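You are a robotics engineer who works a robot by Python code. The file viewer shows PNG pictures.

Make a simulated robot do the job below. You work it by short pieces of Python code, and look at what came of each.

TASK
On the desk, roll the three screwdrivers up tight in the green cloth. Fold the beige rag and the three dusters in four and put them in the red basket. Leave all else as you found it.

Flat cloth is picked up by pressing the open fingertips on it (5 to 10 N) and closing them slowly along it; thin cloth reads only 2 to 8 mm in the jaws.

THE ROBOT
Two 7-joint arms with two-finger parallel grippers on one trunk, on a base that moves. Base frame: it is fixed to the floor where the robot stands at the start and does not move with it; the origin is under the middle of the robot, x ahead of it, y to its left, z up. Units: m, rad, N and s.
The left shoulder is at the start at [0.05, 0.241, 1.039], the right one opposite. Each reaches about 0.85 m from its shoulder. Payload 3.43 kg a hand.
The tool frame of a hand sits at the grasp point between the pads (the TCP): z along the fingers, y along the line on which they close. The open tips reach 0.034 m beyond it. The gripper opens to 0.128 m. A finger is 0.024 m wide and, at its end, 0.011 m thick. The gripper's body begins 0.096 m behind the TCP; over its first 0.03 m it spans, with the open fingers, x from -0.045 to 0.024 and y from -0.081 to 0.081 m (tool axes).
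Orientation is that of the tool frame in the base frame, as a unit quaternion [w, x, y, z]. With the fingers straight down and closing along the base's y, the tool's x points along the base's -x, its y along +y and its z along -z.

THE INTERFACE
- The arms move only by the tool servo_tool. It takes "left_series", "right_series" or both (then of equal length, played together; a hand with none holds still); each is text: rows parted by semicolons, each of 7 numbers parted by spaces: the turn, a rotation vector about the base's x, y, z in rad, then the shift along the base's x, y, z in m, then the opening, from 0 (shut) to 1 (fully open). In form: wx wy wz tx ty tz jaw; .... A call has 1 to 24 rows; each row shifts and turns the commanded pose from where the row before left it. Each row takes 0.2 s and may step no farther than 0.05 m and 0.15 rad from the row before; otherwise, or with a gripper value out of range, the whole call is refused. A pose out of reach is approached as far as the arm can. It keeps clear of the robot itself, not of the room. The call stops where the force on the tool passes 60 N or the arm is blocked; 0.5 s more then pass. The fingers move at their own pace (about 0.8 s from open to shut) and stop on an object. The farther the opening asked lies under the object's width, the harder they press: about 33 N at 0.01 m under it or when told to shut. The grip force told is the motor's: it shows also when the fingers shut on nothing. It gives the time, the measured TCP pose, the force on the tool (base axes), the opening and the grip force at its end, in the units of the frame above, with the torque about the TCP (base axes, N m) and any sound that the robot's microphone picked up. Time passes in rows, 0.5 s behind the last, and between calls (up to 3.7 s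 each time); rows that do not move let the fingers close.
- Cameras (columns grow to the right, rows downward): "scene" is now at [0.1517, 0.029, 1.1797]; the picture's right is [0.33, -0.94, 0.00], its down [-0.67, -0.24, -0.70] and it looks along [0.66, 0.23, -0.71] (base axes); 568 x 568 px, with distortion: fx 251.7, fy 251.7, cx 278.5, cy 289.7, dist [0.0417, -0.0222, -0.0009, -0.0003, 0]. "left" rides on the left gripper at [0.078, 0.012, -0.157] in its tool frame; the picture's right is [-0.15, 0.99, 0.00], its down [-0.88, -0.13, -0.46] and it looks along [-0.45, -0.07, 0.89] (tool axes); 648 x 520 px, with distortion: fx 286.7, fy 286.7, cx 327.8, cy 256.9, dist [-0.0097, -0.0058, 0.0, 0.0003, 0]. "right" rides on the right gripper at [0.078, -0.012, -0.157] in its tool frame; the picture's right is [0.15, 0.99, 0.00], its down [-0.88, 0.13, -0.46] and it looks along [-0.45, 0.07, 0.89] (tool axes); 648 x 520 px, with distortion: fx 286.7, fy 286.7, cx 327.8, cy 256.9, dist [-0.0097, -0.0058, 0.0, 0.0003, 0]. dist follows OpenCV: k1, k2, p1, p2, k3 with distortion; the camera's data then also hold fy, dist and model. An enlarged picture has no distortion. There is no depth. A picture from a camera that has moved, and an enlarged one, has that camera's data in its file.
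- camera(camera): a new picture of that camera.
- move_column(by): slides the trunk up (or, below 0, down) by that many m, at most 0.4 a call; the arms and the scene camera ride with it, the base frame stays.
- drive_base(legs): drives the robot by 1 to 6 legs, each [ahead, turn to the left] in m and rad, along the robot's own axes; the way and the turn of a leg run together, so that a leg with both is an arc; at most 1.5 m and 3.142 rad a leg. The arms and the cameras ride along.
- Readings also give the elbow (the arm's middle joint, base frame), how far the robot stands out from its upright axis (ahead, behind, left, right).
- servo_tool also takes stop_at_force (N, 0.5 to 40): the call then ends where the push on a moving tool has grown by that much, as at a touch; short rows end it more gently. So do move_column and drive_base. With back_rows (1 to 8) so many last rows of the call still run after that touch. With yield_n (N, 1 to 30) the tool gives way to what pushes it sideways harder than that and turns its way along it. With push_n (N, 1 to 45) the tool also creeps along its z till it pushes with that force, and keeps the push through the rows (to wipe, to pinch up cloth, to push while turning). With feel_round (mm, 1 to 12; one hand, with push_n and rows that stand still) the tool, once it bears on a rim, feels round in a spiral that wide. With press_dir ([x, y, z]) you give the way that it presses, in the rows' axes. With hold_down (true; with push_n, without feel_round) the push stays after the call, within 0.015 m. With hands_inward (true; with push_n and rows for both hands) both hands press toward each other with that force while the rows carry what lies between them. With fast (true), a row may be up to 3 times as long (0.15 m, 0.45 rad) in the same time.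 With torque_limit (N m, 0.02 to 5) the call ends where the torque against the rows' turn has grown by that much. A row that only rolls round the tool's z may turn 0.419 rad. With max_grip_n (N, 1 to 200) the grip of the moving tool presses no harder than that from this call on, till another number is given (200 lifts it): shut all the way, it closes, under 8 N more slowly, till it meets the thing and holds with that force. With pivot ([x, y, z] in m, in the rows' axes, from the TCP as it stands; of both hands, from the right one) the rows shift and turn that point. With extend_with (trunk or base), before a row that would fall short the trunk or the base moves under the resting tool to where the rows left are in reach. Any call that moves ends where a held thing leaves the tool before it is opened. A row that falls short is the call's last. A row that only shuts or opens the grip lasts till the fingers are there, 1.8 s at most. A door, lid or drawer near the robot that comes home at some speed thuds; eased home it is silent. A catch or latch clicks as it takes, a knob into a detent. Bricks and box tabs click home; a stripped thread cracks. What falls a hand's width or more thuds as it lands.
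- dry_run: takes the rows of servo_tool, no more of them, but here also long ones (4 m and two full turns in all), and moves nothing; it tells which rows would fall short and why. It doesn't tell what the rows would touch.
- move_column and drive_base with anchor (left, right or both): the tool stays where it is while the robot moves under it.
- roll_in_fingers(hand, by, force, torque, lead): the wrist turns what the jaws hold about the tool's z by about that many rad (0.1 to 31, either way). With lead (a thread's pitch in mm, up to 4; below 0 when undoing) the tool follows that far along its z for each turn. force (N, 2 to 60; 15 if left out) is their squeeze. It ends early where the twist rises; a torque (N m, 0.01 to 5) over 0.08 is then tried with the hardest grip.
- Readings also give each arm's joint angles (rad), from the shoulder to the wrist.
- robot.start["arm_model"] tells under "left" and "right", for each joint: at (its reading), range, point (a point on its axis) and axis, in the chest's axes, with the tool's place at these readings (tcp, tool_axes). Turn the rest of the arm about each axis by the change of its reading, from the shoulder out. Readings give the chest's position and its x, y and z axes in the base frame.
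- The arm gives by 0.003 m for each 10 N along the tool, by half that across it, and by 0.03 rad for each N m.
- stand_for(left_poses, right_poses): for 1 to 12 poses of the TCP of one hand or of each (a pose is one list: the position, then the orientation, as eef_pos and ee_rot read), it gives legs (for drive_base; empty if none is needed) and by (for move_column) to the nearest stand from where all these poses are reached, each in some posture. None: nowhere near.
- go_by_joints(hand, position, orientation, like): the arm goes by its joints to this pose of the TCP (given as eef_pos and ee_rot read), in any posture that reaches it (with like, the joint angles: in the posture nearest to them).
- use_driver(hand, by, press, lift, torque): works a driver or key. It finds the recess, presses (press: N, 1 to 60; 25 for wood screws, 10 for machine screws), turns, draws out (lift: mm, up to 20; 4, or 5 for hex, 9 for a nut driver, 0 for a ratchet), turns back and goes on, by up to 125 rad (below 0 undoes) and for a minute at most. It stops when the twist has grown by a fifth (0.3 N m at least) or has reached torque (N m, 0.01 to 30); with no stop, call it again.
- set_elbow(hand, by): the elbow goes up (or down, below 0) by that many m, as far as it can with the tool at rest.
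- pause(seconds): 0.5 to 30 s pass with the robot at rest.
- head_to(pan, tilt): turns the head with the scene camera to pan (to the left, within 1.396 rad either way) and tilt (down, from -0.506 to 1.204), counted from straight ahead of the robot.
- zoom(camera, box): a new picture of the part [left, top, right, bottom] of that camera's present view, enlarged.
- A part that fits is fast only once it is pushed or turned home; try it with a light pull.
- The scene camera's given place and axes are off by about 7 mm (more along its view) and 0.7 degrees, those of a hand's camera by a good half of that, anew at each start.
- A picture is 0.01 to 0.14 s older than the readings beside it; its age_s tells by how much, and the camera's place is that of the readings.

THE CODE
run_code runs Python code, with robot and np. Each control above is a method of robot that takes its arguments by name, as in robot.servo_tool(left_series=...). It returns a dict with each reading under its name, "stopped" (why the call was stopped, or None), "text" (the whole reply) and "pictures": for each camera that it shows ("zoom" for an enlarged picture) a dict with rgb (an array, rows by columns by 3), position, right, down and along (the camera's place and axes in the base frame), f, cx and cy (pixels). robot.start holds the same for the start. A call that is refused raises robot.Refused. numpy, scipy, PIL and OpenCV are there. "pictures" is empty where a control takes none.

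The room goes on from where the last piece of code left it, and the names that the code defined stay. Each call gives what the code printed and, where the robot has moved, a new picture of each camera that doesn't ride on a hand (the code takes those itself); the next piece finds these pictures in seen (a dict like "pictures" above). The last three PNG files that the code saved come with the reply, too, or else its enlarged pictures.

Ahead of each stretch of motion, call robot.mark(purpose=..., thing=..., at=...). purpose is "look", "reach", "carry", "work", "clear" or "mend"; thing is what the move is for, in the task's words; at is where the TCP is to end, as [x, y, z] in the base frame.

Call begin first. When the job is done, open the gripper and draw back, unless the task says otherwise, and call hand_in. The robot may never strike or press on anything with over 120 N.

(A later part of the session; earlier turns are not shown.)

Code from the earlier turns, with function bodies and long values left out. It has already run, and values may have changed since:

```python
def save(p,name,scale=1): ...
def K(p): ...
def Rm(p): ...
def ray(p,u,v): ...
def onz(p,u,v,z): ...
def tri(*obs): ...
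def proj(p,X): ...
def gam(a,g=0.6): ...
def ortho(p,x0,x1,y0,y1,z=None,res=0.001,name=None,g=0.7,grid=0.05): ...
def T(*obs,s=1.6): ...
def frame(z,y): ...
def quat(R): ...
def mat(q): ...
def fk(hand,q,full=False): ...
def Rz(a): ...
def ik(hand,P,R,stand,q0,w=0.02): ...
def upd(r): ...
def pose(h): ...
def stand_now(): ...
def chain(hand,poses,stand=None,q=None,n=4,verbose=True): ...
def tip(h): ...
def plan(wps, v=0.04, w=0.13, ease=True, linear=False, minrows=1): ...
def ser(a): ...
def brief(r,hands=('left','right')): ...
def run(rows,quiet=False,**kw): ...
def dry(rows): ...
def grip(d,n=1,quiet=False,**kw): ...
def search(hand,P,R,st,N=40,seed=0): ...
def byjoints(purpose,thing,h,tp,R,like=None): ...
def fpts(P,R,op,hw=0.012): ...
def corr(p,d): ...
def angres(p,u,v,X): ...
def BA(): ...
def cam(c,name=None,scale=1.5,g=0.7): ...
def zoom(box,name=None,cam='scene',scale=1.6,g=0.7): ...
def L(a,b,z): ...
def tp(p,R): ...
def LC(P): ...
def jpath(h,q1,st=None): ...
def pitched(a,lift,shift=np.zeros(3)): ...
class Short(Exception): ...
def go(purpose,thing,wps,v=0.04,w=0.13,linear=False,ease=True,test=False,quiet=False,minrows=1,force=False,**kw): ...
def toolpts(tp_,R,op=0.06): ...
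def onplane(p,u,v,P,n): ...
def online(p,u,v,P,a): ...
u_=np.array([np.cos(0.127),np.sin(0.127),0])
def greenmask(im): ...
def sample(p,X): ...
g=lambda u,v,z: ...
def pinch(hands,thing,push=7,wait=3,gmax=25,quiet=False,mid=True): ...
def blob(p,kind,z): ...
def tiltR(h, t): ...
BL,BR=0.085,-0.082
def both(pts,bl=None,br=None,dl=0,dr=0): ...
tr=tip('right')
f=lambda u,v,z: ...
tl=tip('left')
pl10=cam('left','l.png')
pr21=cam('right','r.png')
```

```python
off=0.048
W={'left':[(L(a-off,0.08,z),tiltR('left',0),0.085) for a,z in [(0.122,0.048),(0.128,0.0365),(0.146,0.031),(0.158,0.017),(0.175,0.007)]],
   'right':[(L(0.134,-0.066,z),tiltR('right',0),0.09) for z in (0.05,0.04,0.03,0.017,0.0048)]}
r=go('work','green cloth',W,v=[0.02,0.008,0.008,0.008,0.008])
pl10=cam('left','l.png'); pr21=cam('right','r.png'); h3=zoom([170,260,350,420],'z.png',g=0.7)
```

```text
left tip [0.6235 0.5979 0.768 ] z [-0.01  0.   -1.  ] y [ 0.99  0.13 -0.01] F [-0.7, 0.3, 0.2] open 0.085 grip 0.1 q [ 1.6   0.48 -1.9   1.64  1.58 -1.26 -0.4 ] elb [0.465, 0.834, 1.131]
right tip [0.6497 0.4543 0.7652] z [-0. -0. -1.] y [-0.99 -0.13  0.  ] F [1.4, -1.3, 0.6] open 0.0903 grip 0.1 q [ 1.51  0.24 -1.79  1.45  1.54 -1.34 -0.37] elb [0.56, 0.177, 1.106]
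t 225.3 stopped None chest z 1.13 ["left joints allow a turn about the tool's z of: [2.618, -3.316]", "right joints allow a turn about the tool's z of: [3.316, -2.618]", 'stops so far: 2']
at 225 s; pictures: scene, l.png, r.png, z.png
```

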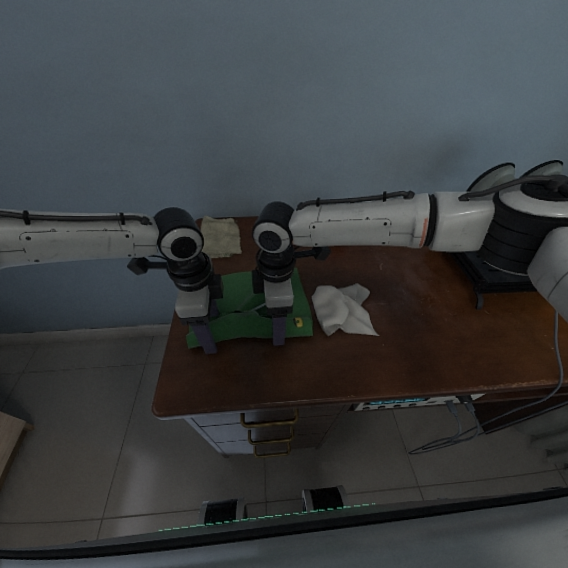

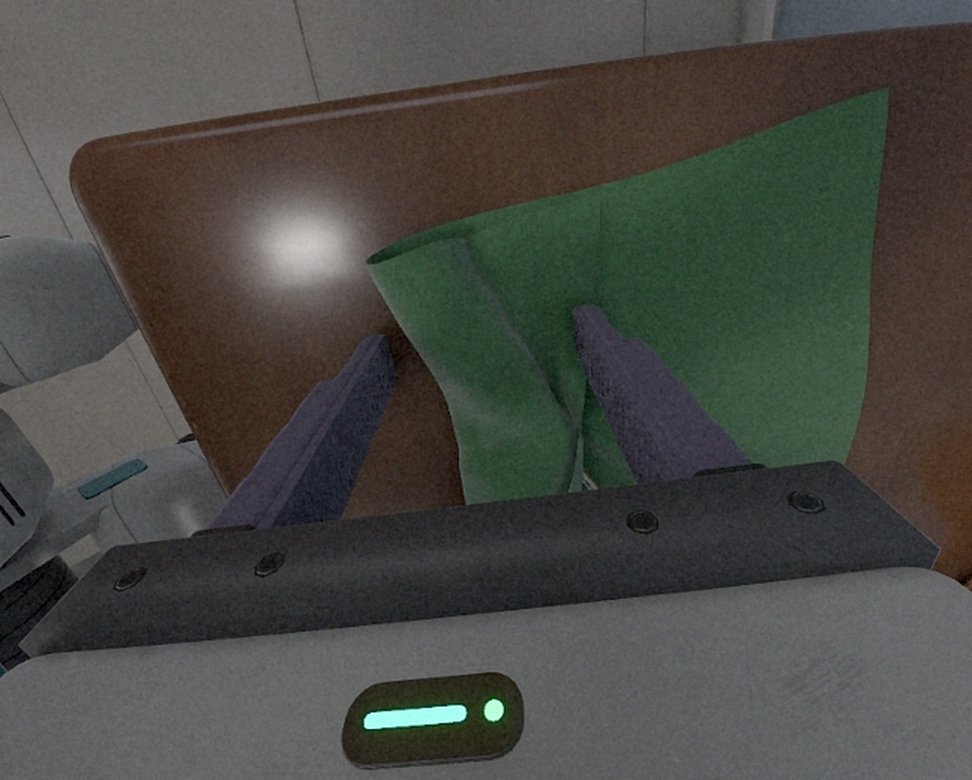

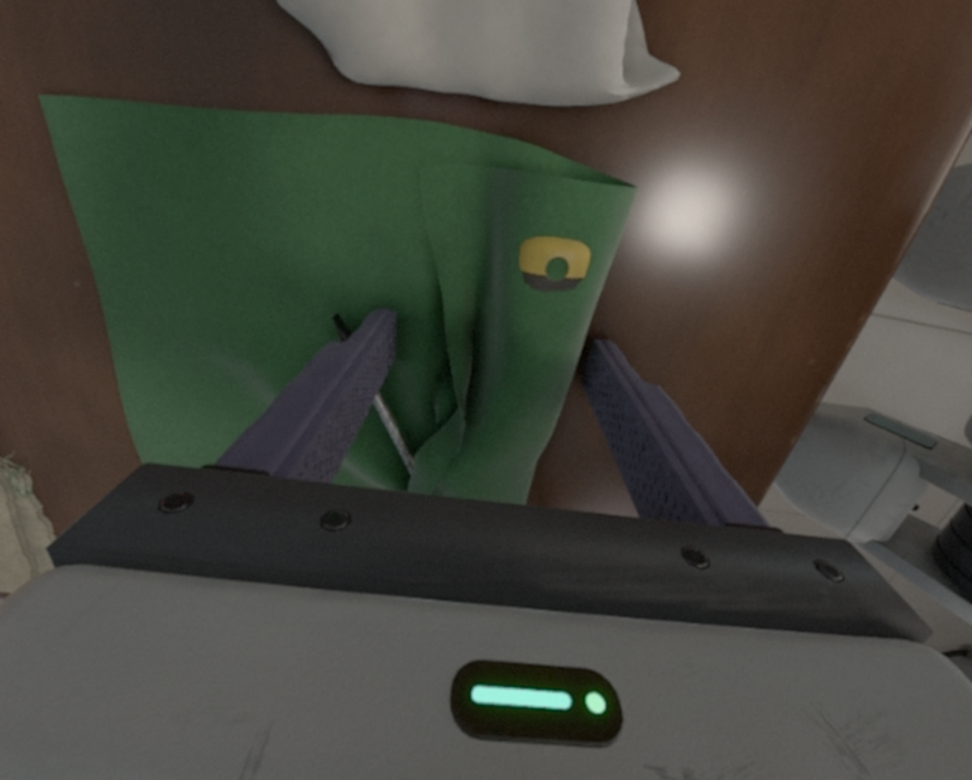

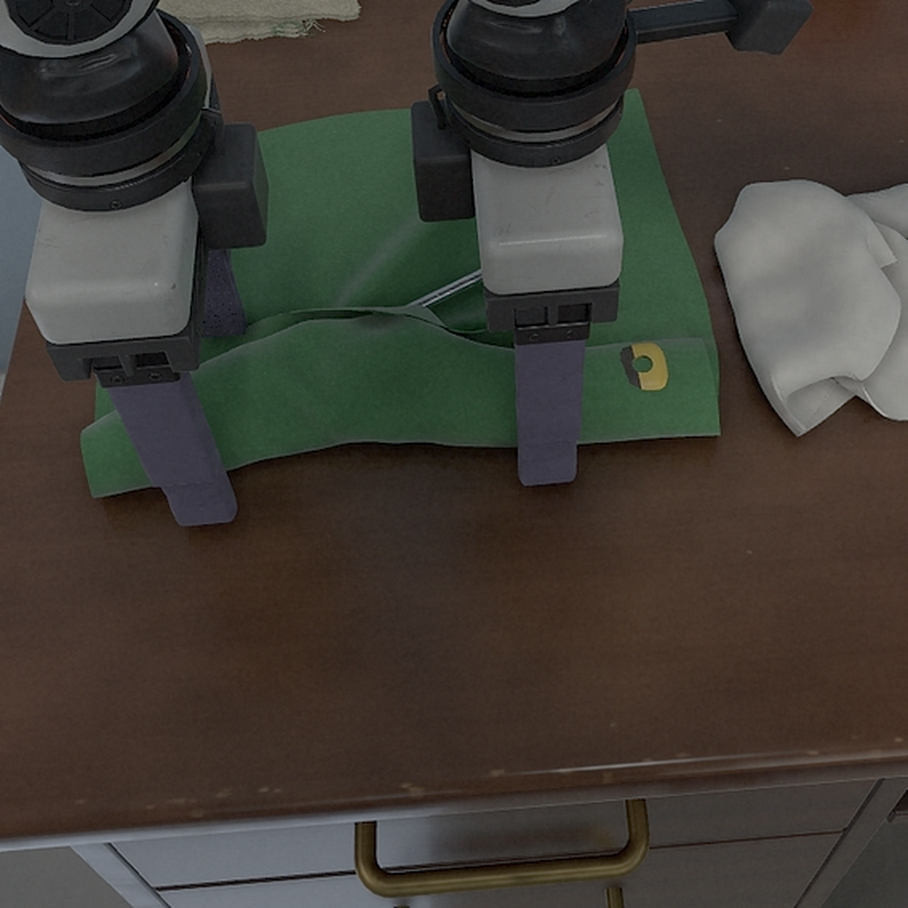

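```python
f=lambda u,v,z: LC(onz(pr21,u/1.5,v/1.5,z))
print('tip',f(335,316,0.765),'shaft',f(378,398,0.769),f(412,468,0.772), 'scene',LC(onz(h3,415/1.6,305/1.6,0.772)),LC(onz(h3,481/1.6,274/1.6,0.768)))
print(LC(tip('right')),LC(tip('left')))
f=lambda u,v,z: LC(onz(pl10,u/1.5,v/1.5,z))
print('rear',f(368,262,0.775),f(410,335,0.778),f(447,400,0.778),f(462,480,0.778),'front',f(500,300,0.778),f(560,400,0.778),'flap edge',f(600,205,0.762),f(590,400,0.765),'left edge',f(450,222,0.762),f(887,88,0.761))
k1=zoom([190,150,420,340],'r.png',cam='right',g=0.5); k2=zoom([230,130,430,340],'l.png',cam='left',g=0.5)
```

```text
tip [ 0.2076 -0.0716  0.005 ] shaft [ 0.1859 -0.0339  0.009 ] [0.1663 0.0037 0.012 ] scene [ 0.1747 -0.0119  0.012 ] [ 0.1931 -0.0447  0.008 ]
[ 0.1344 -0.0663  0.0052] [0.1266 0.0795 0.008 ]
rear [0.0866 0.1252 0.015 ] [0.0971 0.0925 0.018 ] [0.1069 0.0582 0.018 ] [0.1055 0.01   0.018 ] front [0.1382 0.1023 0.018 ] [0.1597 0.0504 0.018 ] flap edge [0.1847 0.1318 0.002 ] [0.1761 0.0407 0.005 ] left edge [0.1215 0.1342 0.002 ] [0.2956 0.1586 0.001 ]
at 225 s; pictures: r.png, l.png
```

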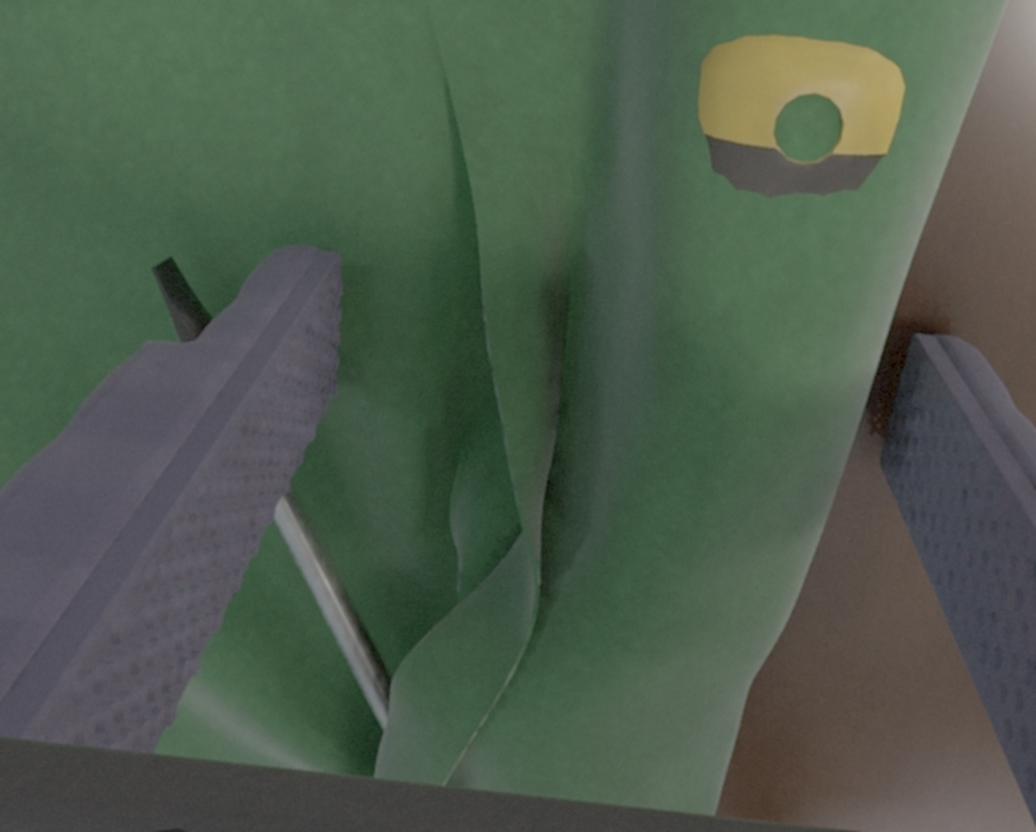

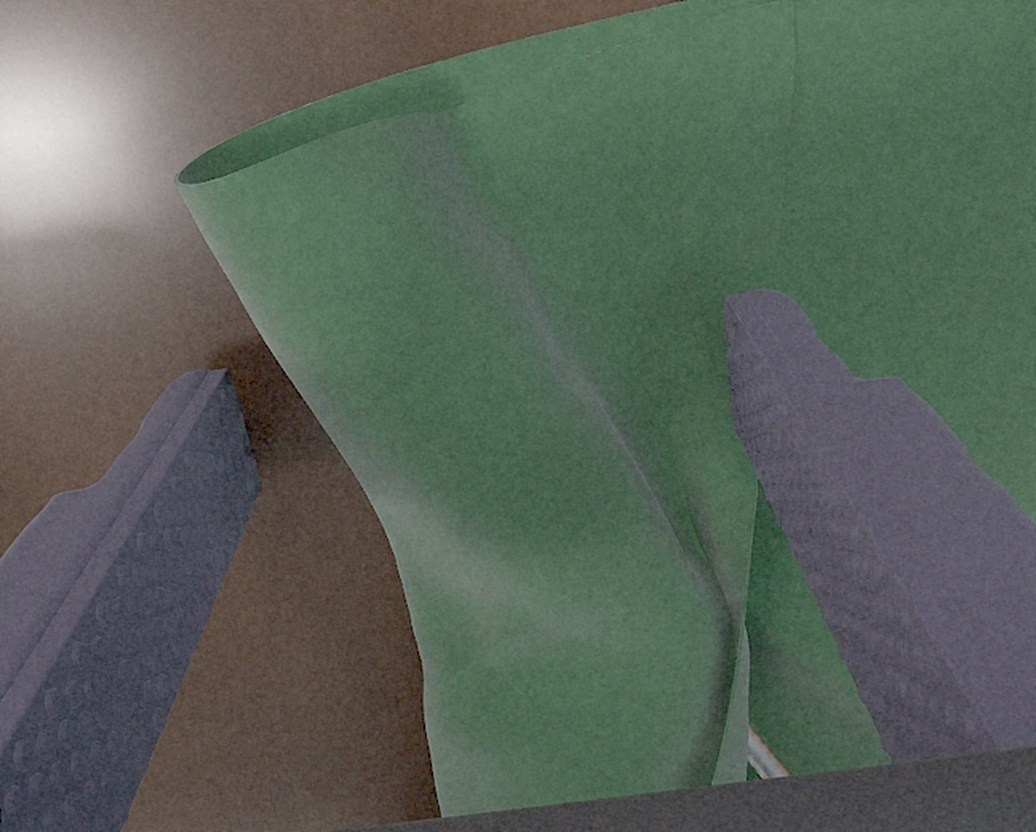

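```python
R0r=tiltR('right',0)
r=go('mend','orange screwdriver',{'right':[(L(0.134,-0.066,0.024),R0r,0.09)]},v=0.01,quiet=True)
r=go('mend','orange screwdriver',{'right':[(L(0.150,-0.058,0.026),R0r,0.125)]},v=0.006,quiet=True)
r=go('mend','orange screwdriver',{'right':[(L(0.150,-0.058,0.0052),R0r,0.125)]},v=0.008)
cam('right','r0.png')
W={'left':[(L(0.128,0.085,0.008),None,0.075),(L(0.128,0.085,0.008),None,0.055)],'right':[(L(0.139,-0.060,0.0052),None,0.095),(L(0.127,-0.064,0.0052),None,0.068)]}
r=go('mend','orange screwdriver',W,v=0.002,ease=False,max_grip_n=10)
pl10=cam('left','l.png'); pr21=cam('right','r.png')
```

```text
right tip [0.6647 0.4643 0.7654] z [ 0.    0.01 -1.  ] y [-0.99 -0.13 -0.  ] F [0.7, -0.6, 0.3] open 0.1251 grip 0.0 q [ 1.51  0.2  -1.79  1.36  1.56 -1.33 -0.42] elb [0.561, 0.189, 1.106]
t 229.2 stopped None chest z 1.1305 ["right joints allow a turn about the tool's z of: [3.316, -2.443]", 'stops so far: 2']
left tip [0.6242 0.6042 0.7683] z [-0.  0. -1.] y [ 0.99  0.13 -0.  ] F [-0.1, 0.1, 0.1] open 0.0551 grip 0.1 q [ 1.61  0.49 -1.92  1.64  1.58 -1.25 -0.41] elb [0.4629, 0.838, 1.134]
right tip [0.642  0.4551 0.7656] z [ 0.01  0.   -1.  ] y [-0.99 -0.13 -0.01] F [1.9, -0.3, 0.3] open 0.0833 grip 0.3 q [ 1.51  0.25 -1.8   1.49  1.53 -1.32 -0.33] elb [0.5599, 0.174, 1.108]
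t 232.3 stopped None chest z 1.1305 ["left joints allow a turn about the tool's z of: [2.443, -3.316]", "right joints allow a turn about the tool's z of: [3.316, -2.618]", 'stops so far: 2']
at 233 s; pictures: scene, r0.png, l.png, r.png
```

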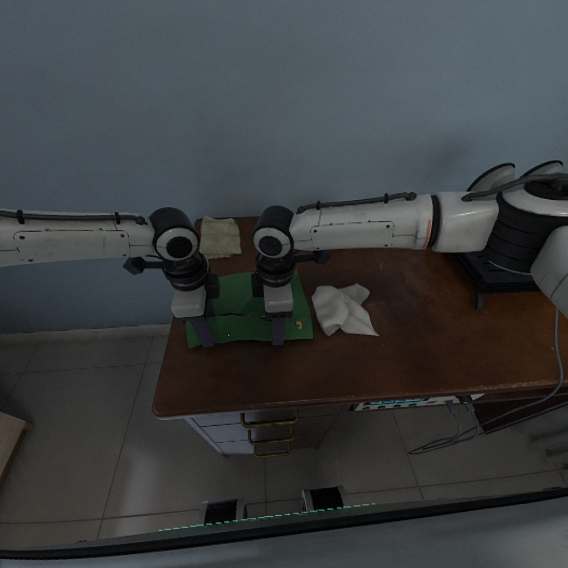

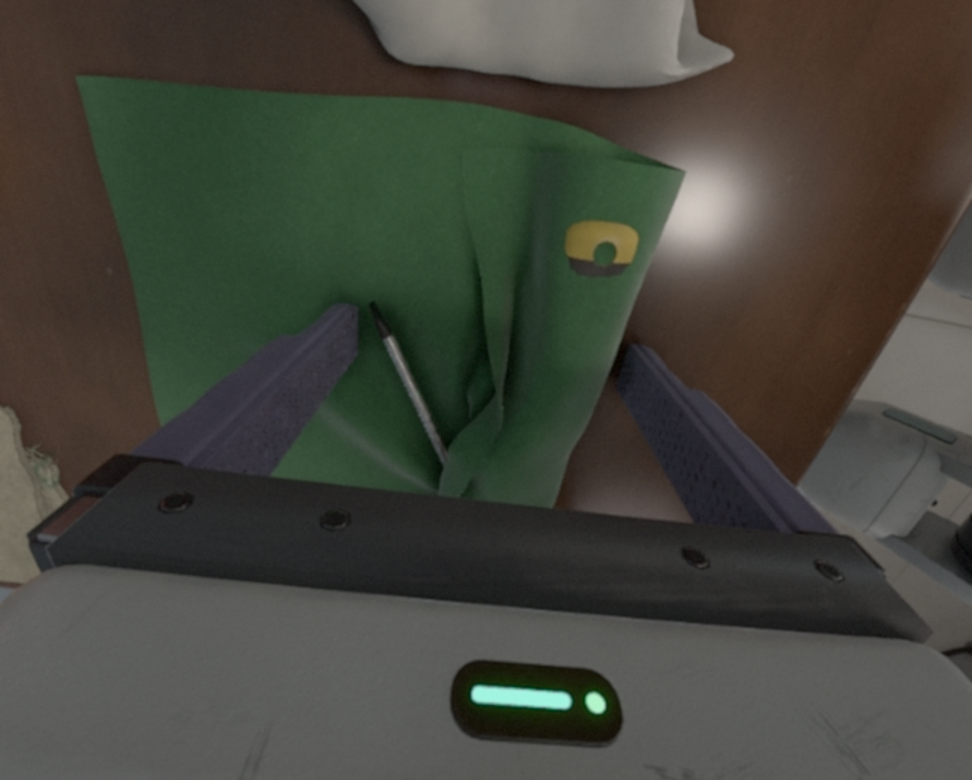

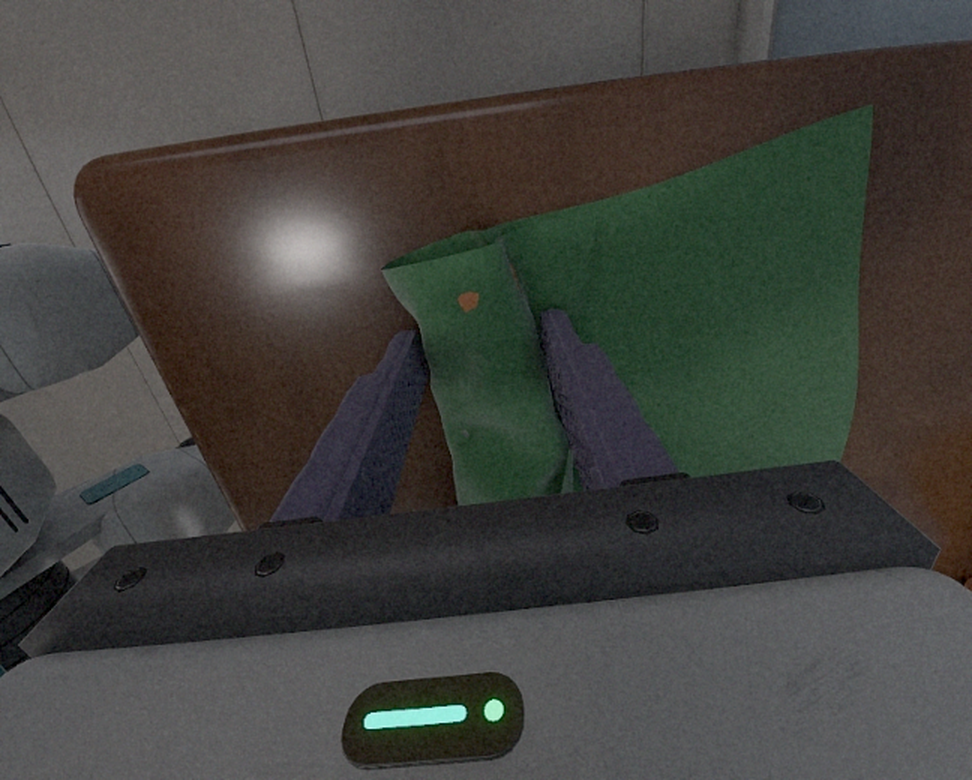

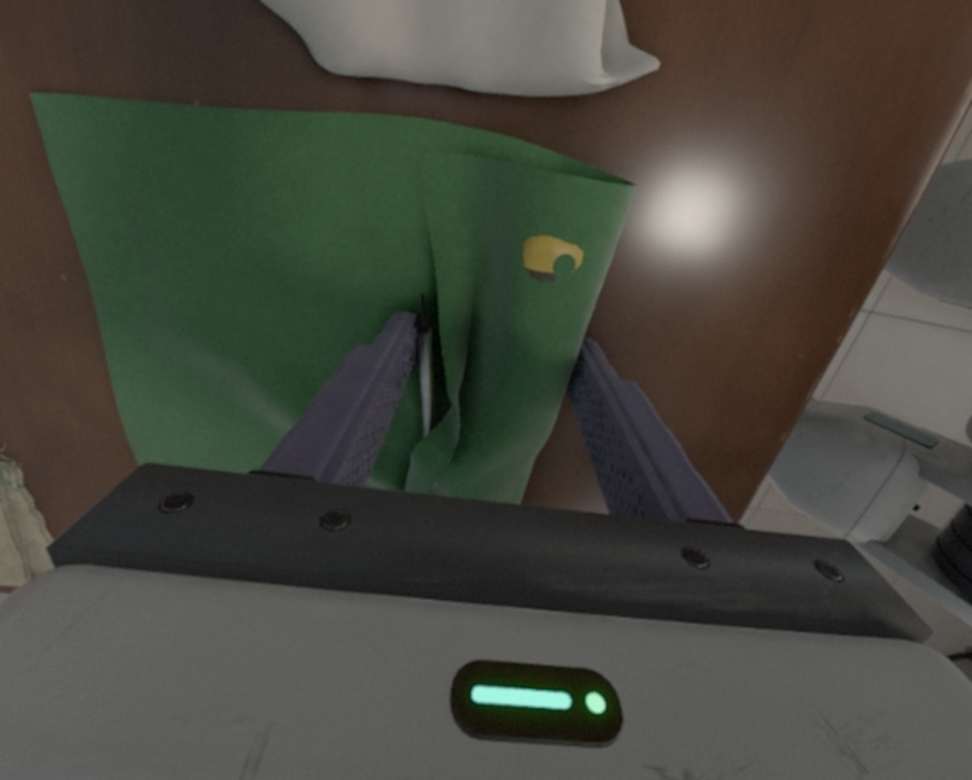

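```python
robot.mark(purpose='work',thing='green cloth',at=[float(x) for x in pose('left')[0]])
r=grip({'left':0.0,'right':0.0},n=1,max_grip_n=7.5)
pl10=cam('left','l.png'); pr21=cam('right','r.png'); h3=zoom([170,260,350,420],'z.png',g=0.7)
```

```text
left tip [0.6249 0.6048 0.7681] z [-0.01  0.   -1.  ] y [ 0.99  0.13 -0.01] F [1.9, 2.0, 1.5] open 0.0333 grip 5.6 q [ 1.61  0.49 -1.91  1.64  1.59 -1.25 -0.41] elb [0.463, 0.837, 1.134]
right tip [0.641  0.4546 0.7656] z [ 0.  0. -1.] y [-0.99 -0.14 -0.  ] F [0.4, -1.2, -1.0] open 0.0411 grip 6.6 q [ 1.51  0.26 -1.79  1.49  1.53 -1.33 -0.35] elb [0.56, 0.173, 1.108]
t 235.7 stopped None chest z 1.1305 ["left joints allow a turn about the tool's z of: [2.443, -3.316]", "right joints allow a turn about the tool's z of: [3.316, -2.618]", 'stops so far: 2']
at 237 s; pictures: scene, l.png, r.png, z.png
```

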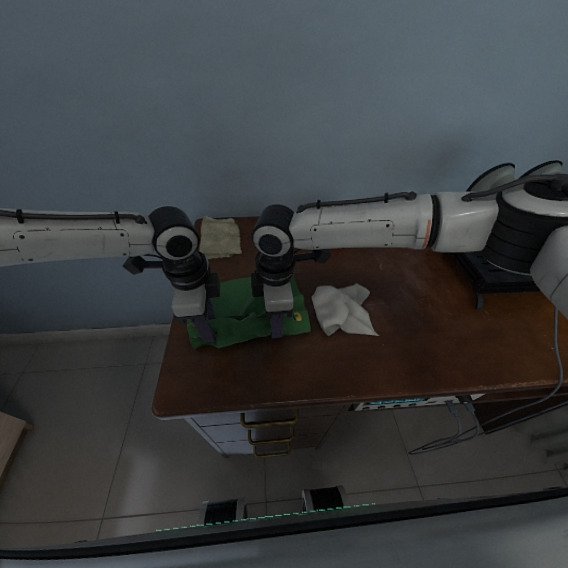

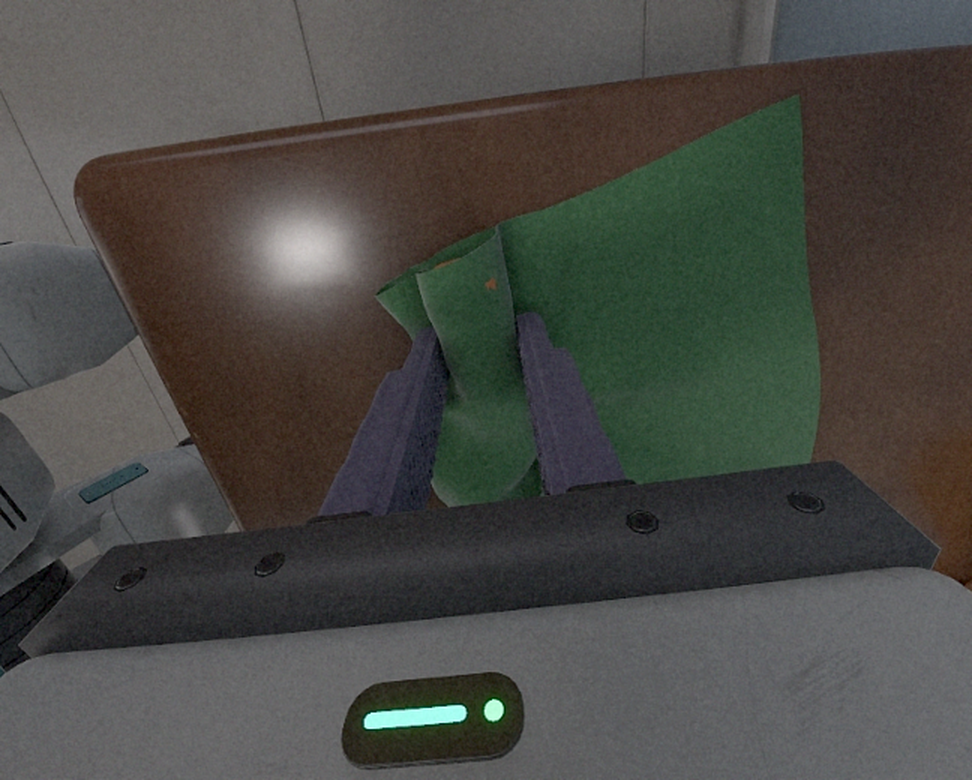

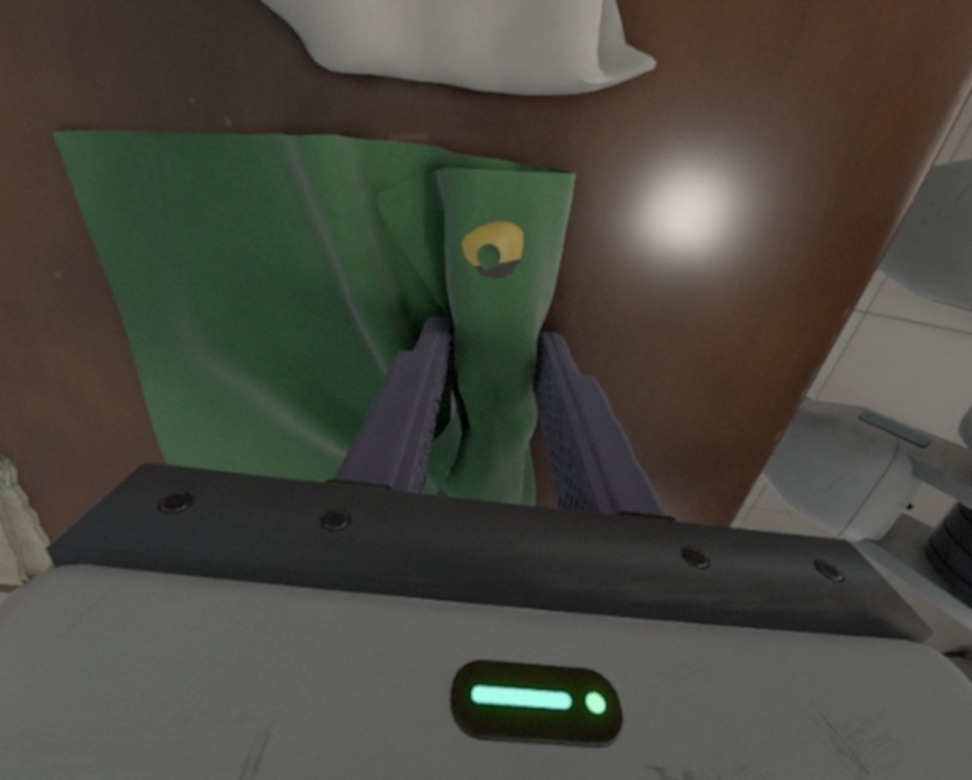

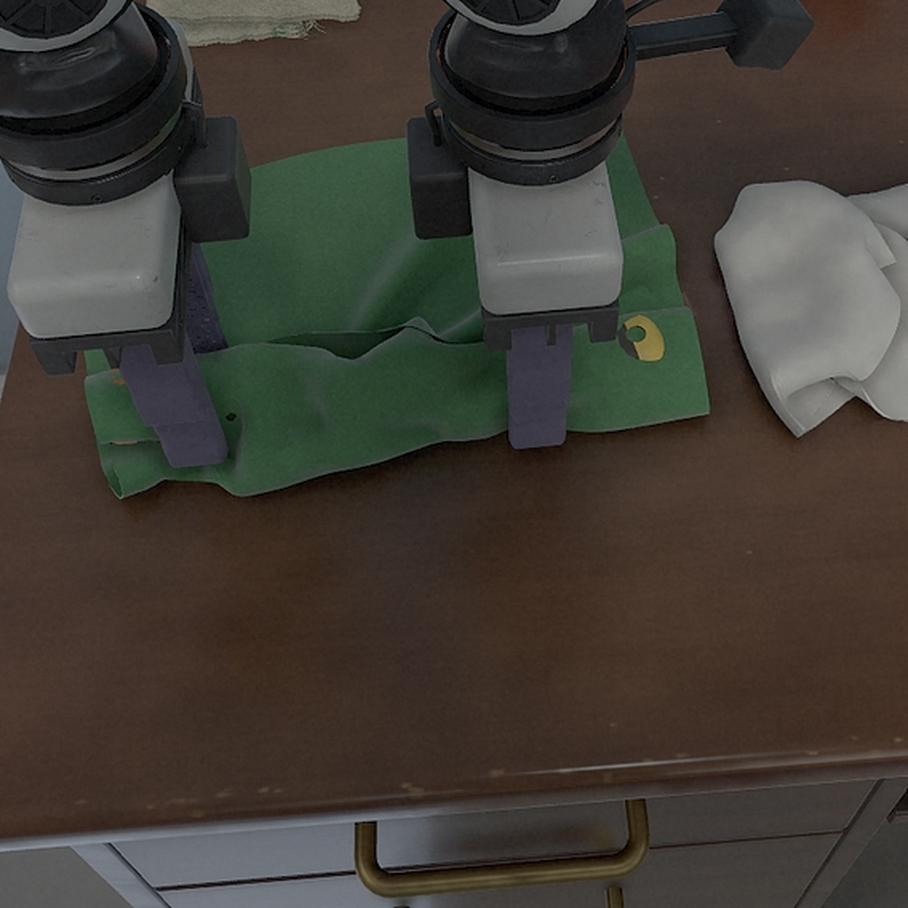

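```python
f=lambda u,v,z: LC(onz(pl10,u/1.5,v/1.5,z)); g=lambda u,v,z: LC(onz(pr21,u/1.5,v/1.5,z))
print('far left',f(798,95,0.761),'far',f(820,380,0.761),'left end',f(378,293,0.765),f(498,227,0.78),f(418,272,0.785),'far right',g(54,132,0.761),g(160,450,0.761),'right end',g(573,173,0.775),g(440,170,0.785))
print('bulge',LC(onz(h3,238/1.6,495/1.6,0.768)),'stubby tip',LC(onz(h3,231/1.6,416/1.6,0.79)),f(457,395,0.79))
```

```text
far left [0.2638 0.1677 0.001 ] far [0.2961 0.0403 0.001 ] left end [0.0866 0.1162 0.005 ] [0.1438 0.1382 0.02  ] [0.1104 0.1266 0.025 ] far right [ 0.3121 -0.1284  0.001 ] [0.2972 0.0244 0.001 ] right end [ 0.1058 -0.143   0.015 ] [ 0.1547 -0.1366  0.025 ]
bulge [0.0849 0.0681 0.008 ] stubby tip [0.1111 0.0685 0.03  ] [0.1167 0.0729 0.03  ]
at 237 s; pictures: none, as the robot has not moved
```

```python
W={'left':[(L(0.122,0.087,0.02),tiltR('left',0.05),None),(L(0.085,0.087,0.022),tiltR('left',0.2),None),(L(0.062,0.087,0.014),tiltR('left',0.25),None)],
   'right':[(L(0.120,-0.064,0.017),tiltR('right',0.05),None),(L(0.080,-0.064,0.019),tiltR('right',0.2),None),(L(0.055,-0.064,0.012),tiltR('right',0.25),None)]}
r=go('work','green cloth',W,v=0.012,max_grip_n=14)
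pl10=cam('left','l.png'); pr21=cam('right','r.png'); h3=zoom([170,260,350,420],'z.png',g=0.7)
```

```text
left tip [0.5582 0.5968 0.7734] z [-0.24 -0.03 -0.97] y [ 0.96  0.12 -0.24] F [1.4, 3.2, -0.4] open 0.0359 grip 11.4 q [ 1.57  0.5  -1.88  1.65  1.78 -1.37 -0.47] elb [0.461, 0.841, 1.127]
right tip [0.5717 0.4467 0.7735] z [-0.23 -0.03 -0.97] y [-0.96 -0.12  0.24] F [1.9, -1.0, 3.9] open 0.0337 grip 12.3 q [ 1.48  0.26 -1.76  1.51  1.72 -1.44 -0.36] elb [0.559, 0.171, 1.101]
t 241.1 stopped None chest z 1.1324 ["left joints allow a turn about the tool's z of: [2.443, -3.665]", "right joints allow a turn about the tool's z of: [3.665, -2.618]", 'stops so far: 2']
at 241 s; pictures: scene, l.png, r.png, z.png
```

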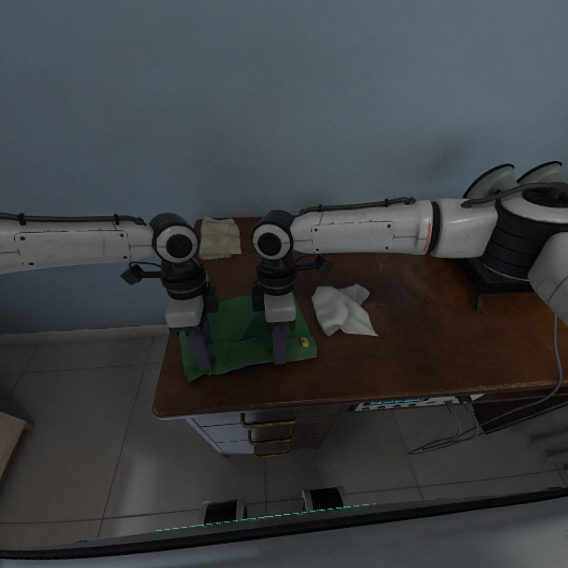

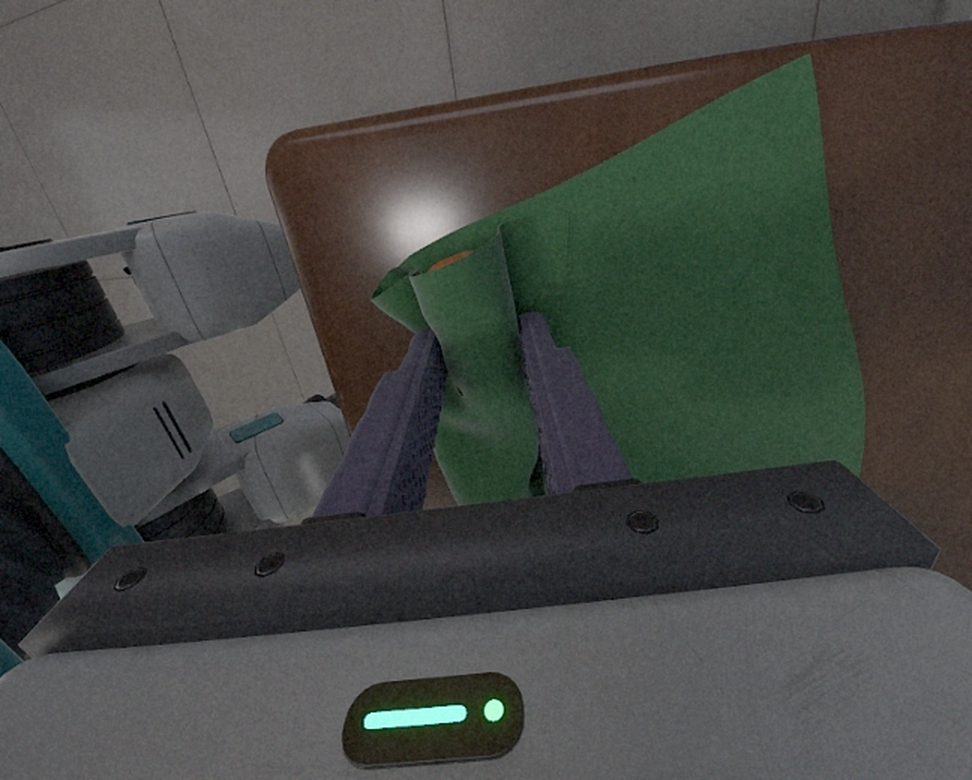

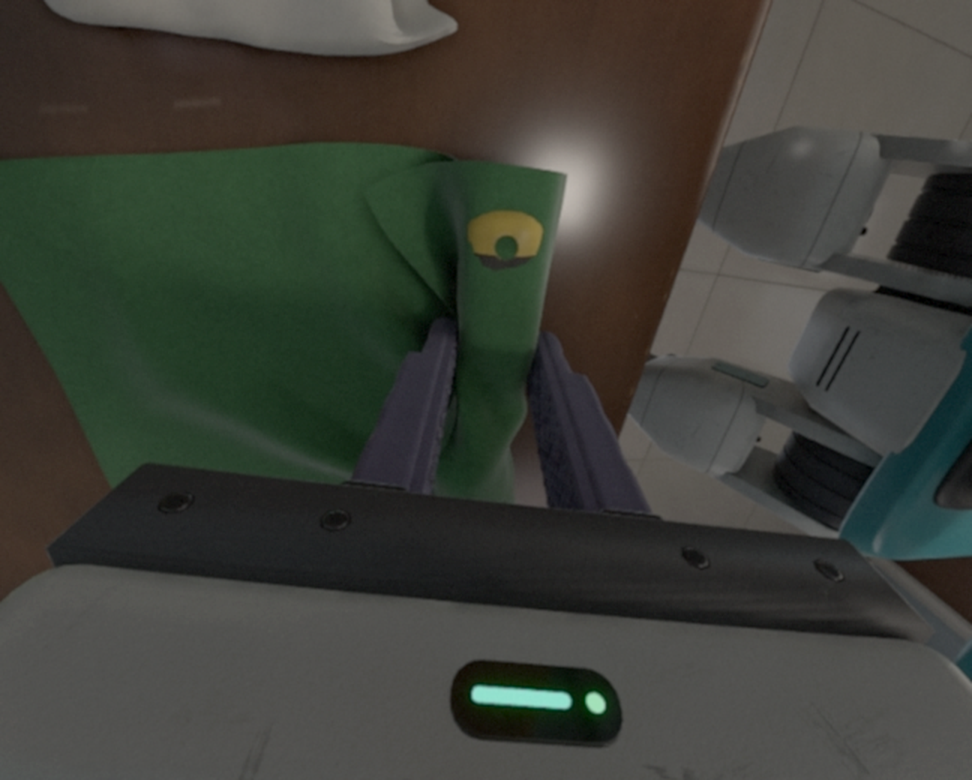

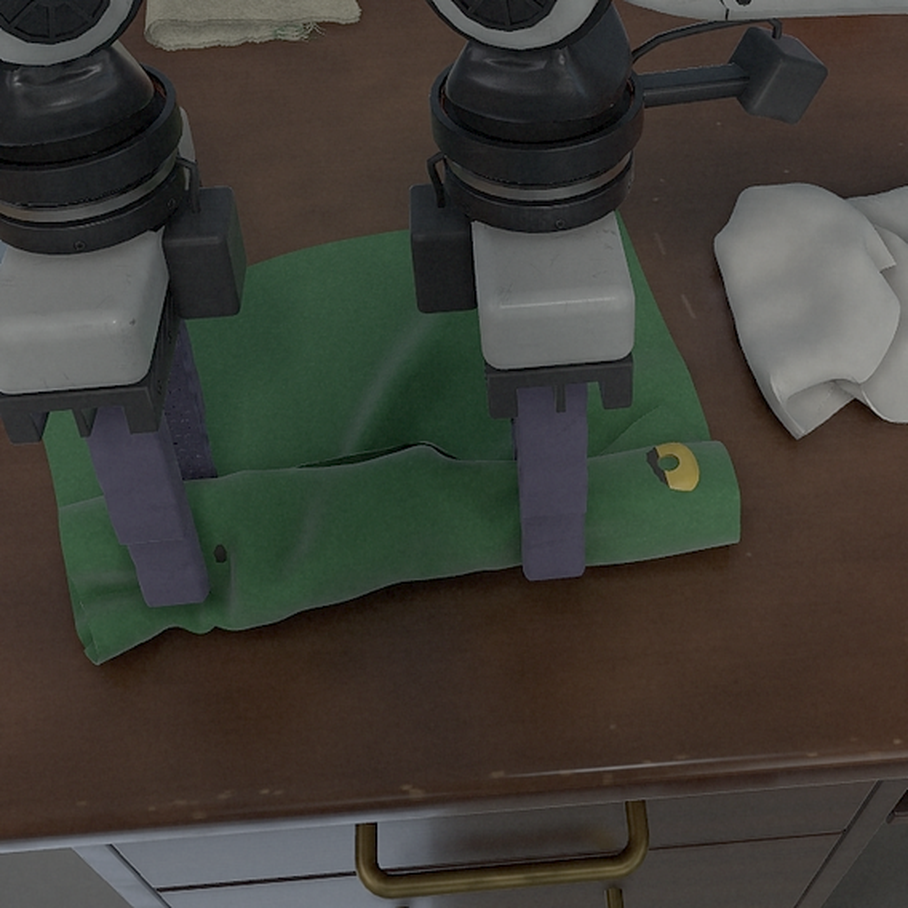

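```python
def two(pts,dl=0.006,dr=0.0,bl=0.087,br=-0.064,zl=0.002):
    return {'left':[(L(a+dl,bl,z+zl),tiltR('left',t),j) for a,z,t,j in pts],'right':[(L(a+dr,br,z),tiltR('right',t),j) for a,z,t,j in pts]}
r=go('work','green cloth',two([(0.065,0.04,0.2,None),(0.12,0.10,0.1,None),(0.16,0.135,0.05,None)]),v=0.02,max_grip_n=18)
pl10=cam('left','l.png'); pr21=cam('right','r.png'); h3=zoom([150,220,370,400],'z.png',g=0.7)
```

```text
left tip [0.6617 0.61   0.8974] z [-0.05 -0.01 -1.  ] y [ 0.99  0.13 -0.05] F [-0.6, 0.9, -0.4] open 0.0315 grip 16.4 q [ 1.78  0.45 -1.76  1.45  1.81 -1.52 -0.59] elb [0.463, 0.827, 1.186]
right tip [0.6746 0.4608 0.8938] z [-0.05 -0.01 -1.  ] y [-0.99 -0.12  0.06] F [1.1, -1.0, -1.7] open 0.0326 grip 16.3 q [ 1.69  0.2  -1.65  1.28  1.75 -1.58 -0.5 ] elb [0.56, 0.192, 1.167]
t 243.4 stopped None chest z 1.1308 ["left joints allow a turn about the tool's z of: [2.443, -3.84]", "right joints allow a turn about the tool's z of: [3.84, -2.443]", 'stops so far: 2']
at 244 s; pictures: scene, l.png, r.png, z.png
```

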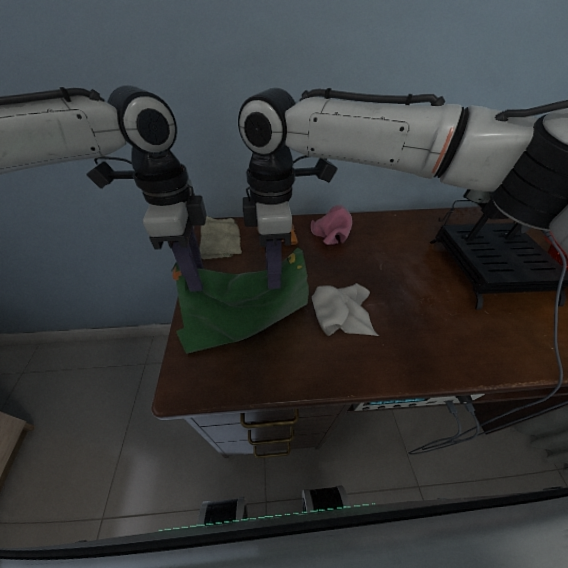

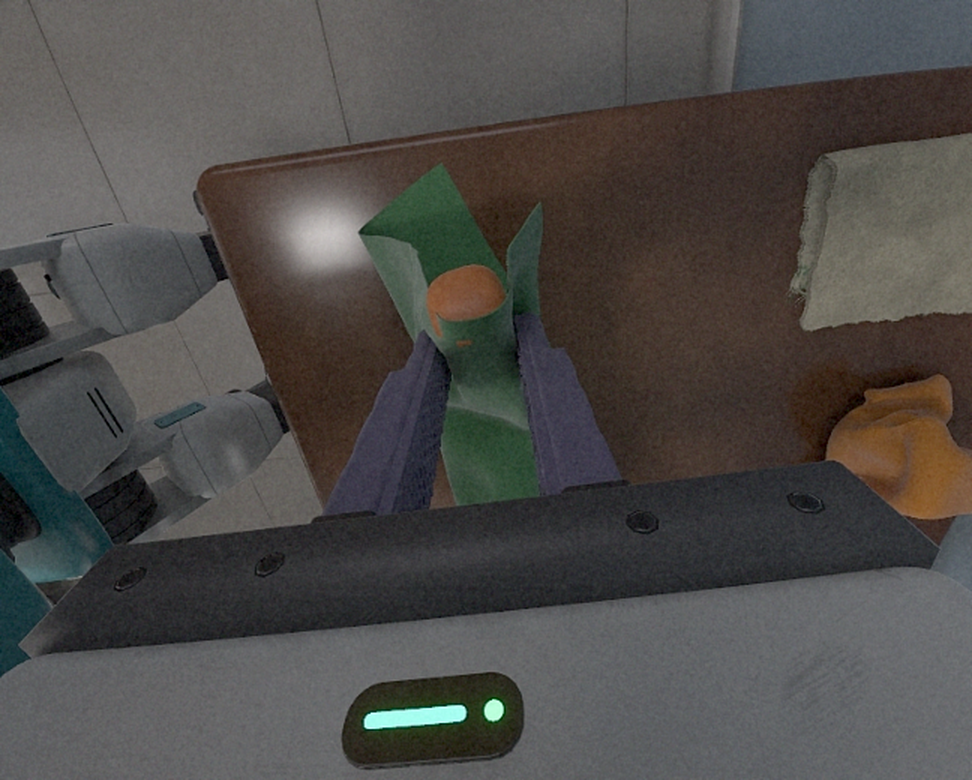

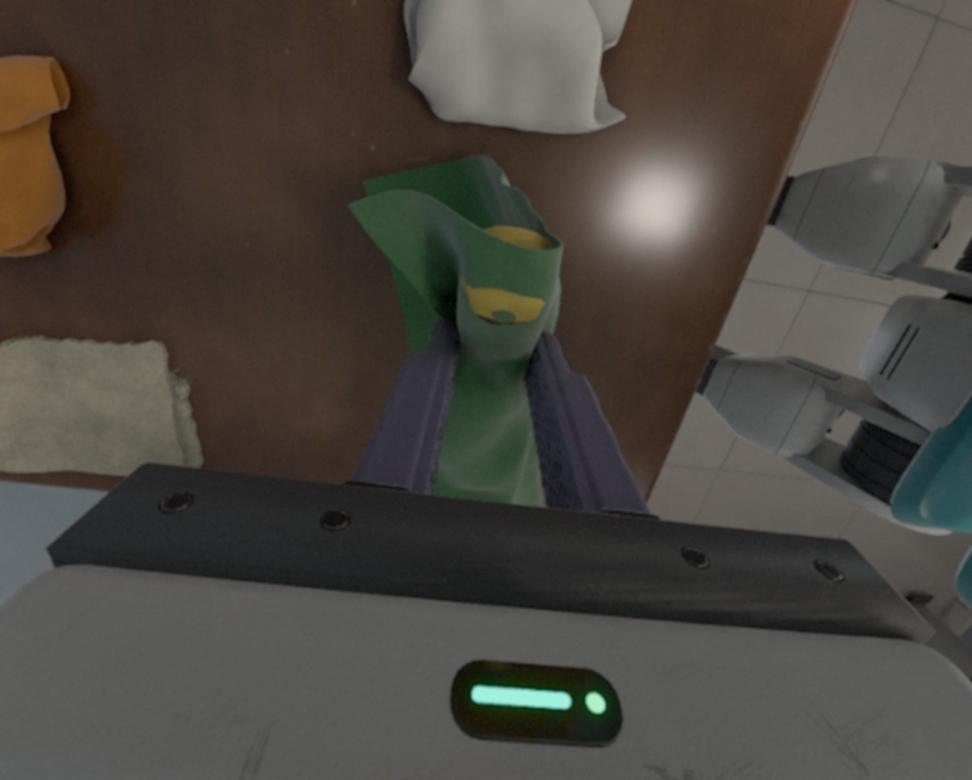

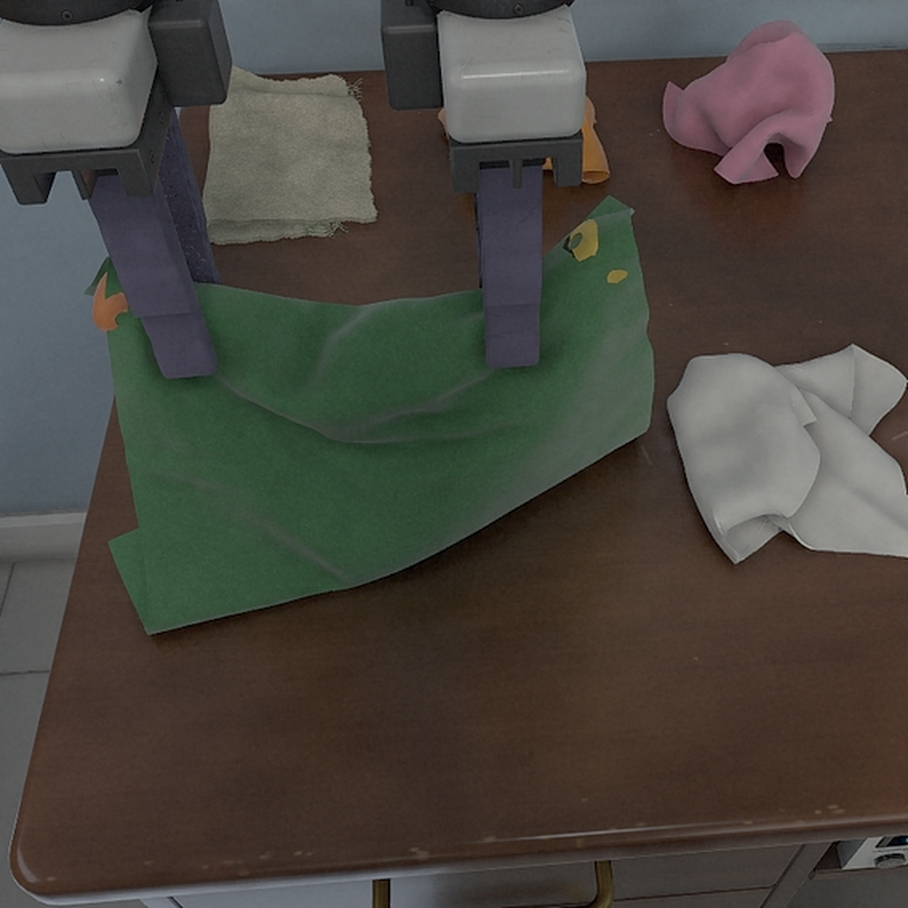

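```python
X,e=tri((h3,577/1.6,242/1.6),(pr21,503/1.5,317/1.5)); print('yellow hole',LC(X),e,LC(tip('right')))
X,e=tri((h3,105/1.6,305/1.6),(pl10,462/1.5,292/1.5)); print('orange butt',LC(X),e,LC(tip('left')))
zoom([250,120,420,340],'l.png',cam='left',g=0.5); zoom([220,100,420,340],'r.png',cam='right',g=0.5); zoom([170,245,315,360],'z.png',g=0.5)
```

```text
yellow hole [ 0.1635 -0.0947  0.1837] [0.0003, 0.0003] [ 0.16   -0.0629  0.1338]
orange butt [0.1648 0.121  0.1642] [0.0014, 0.0014] [0.1661 0.0866 0.1374]
at 244 s; pictures: l.png, r.png, z.png
```

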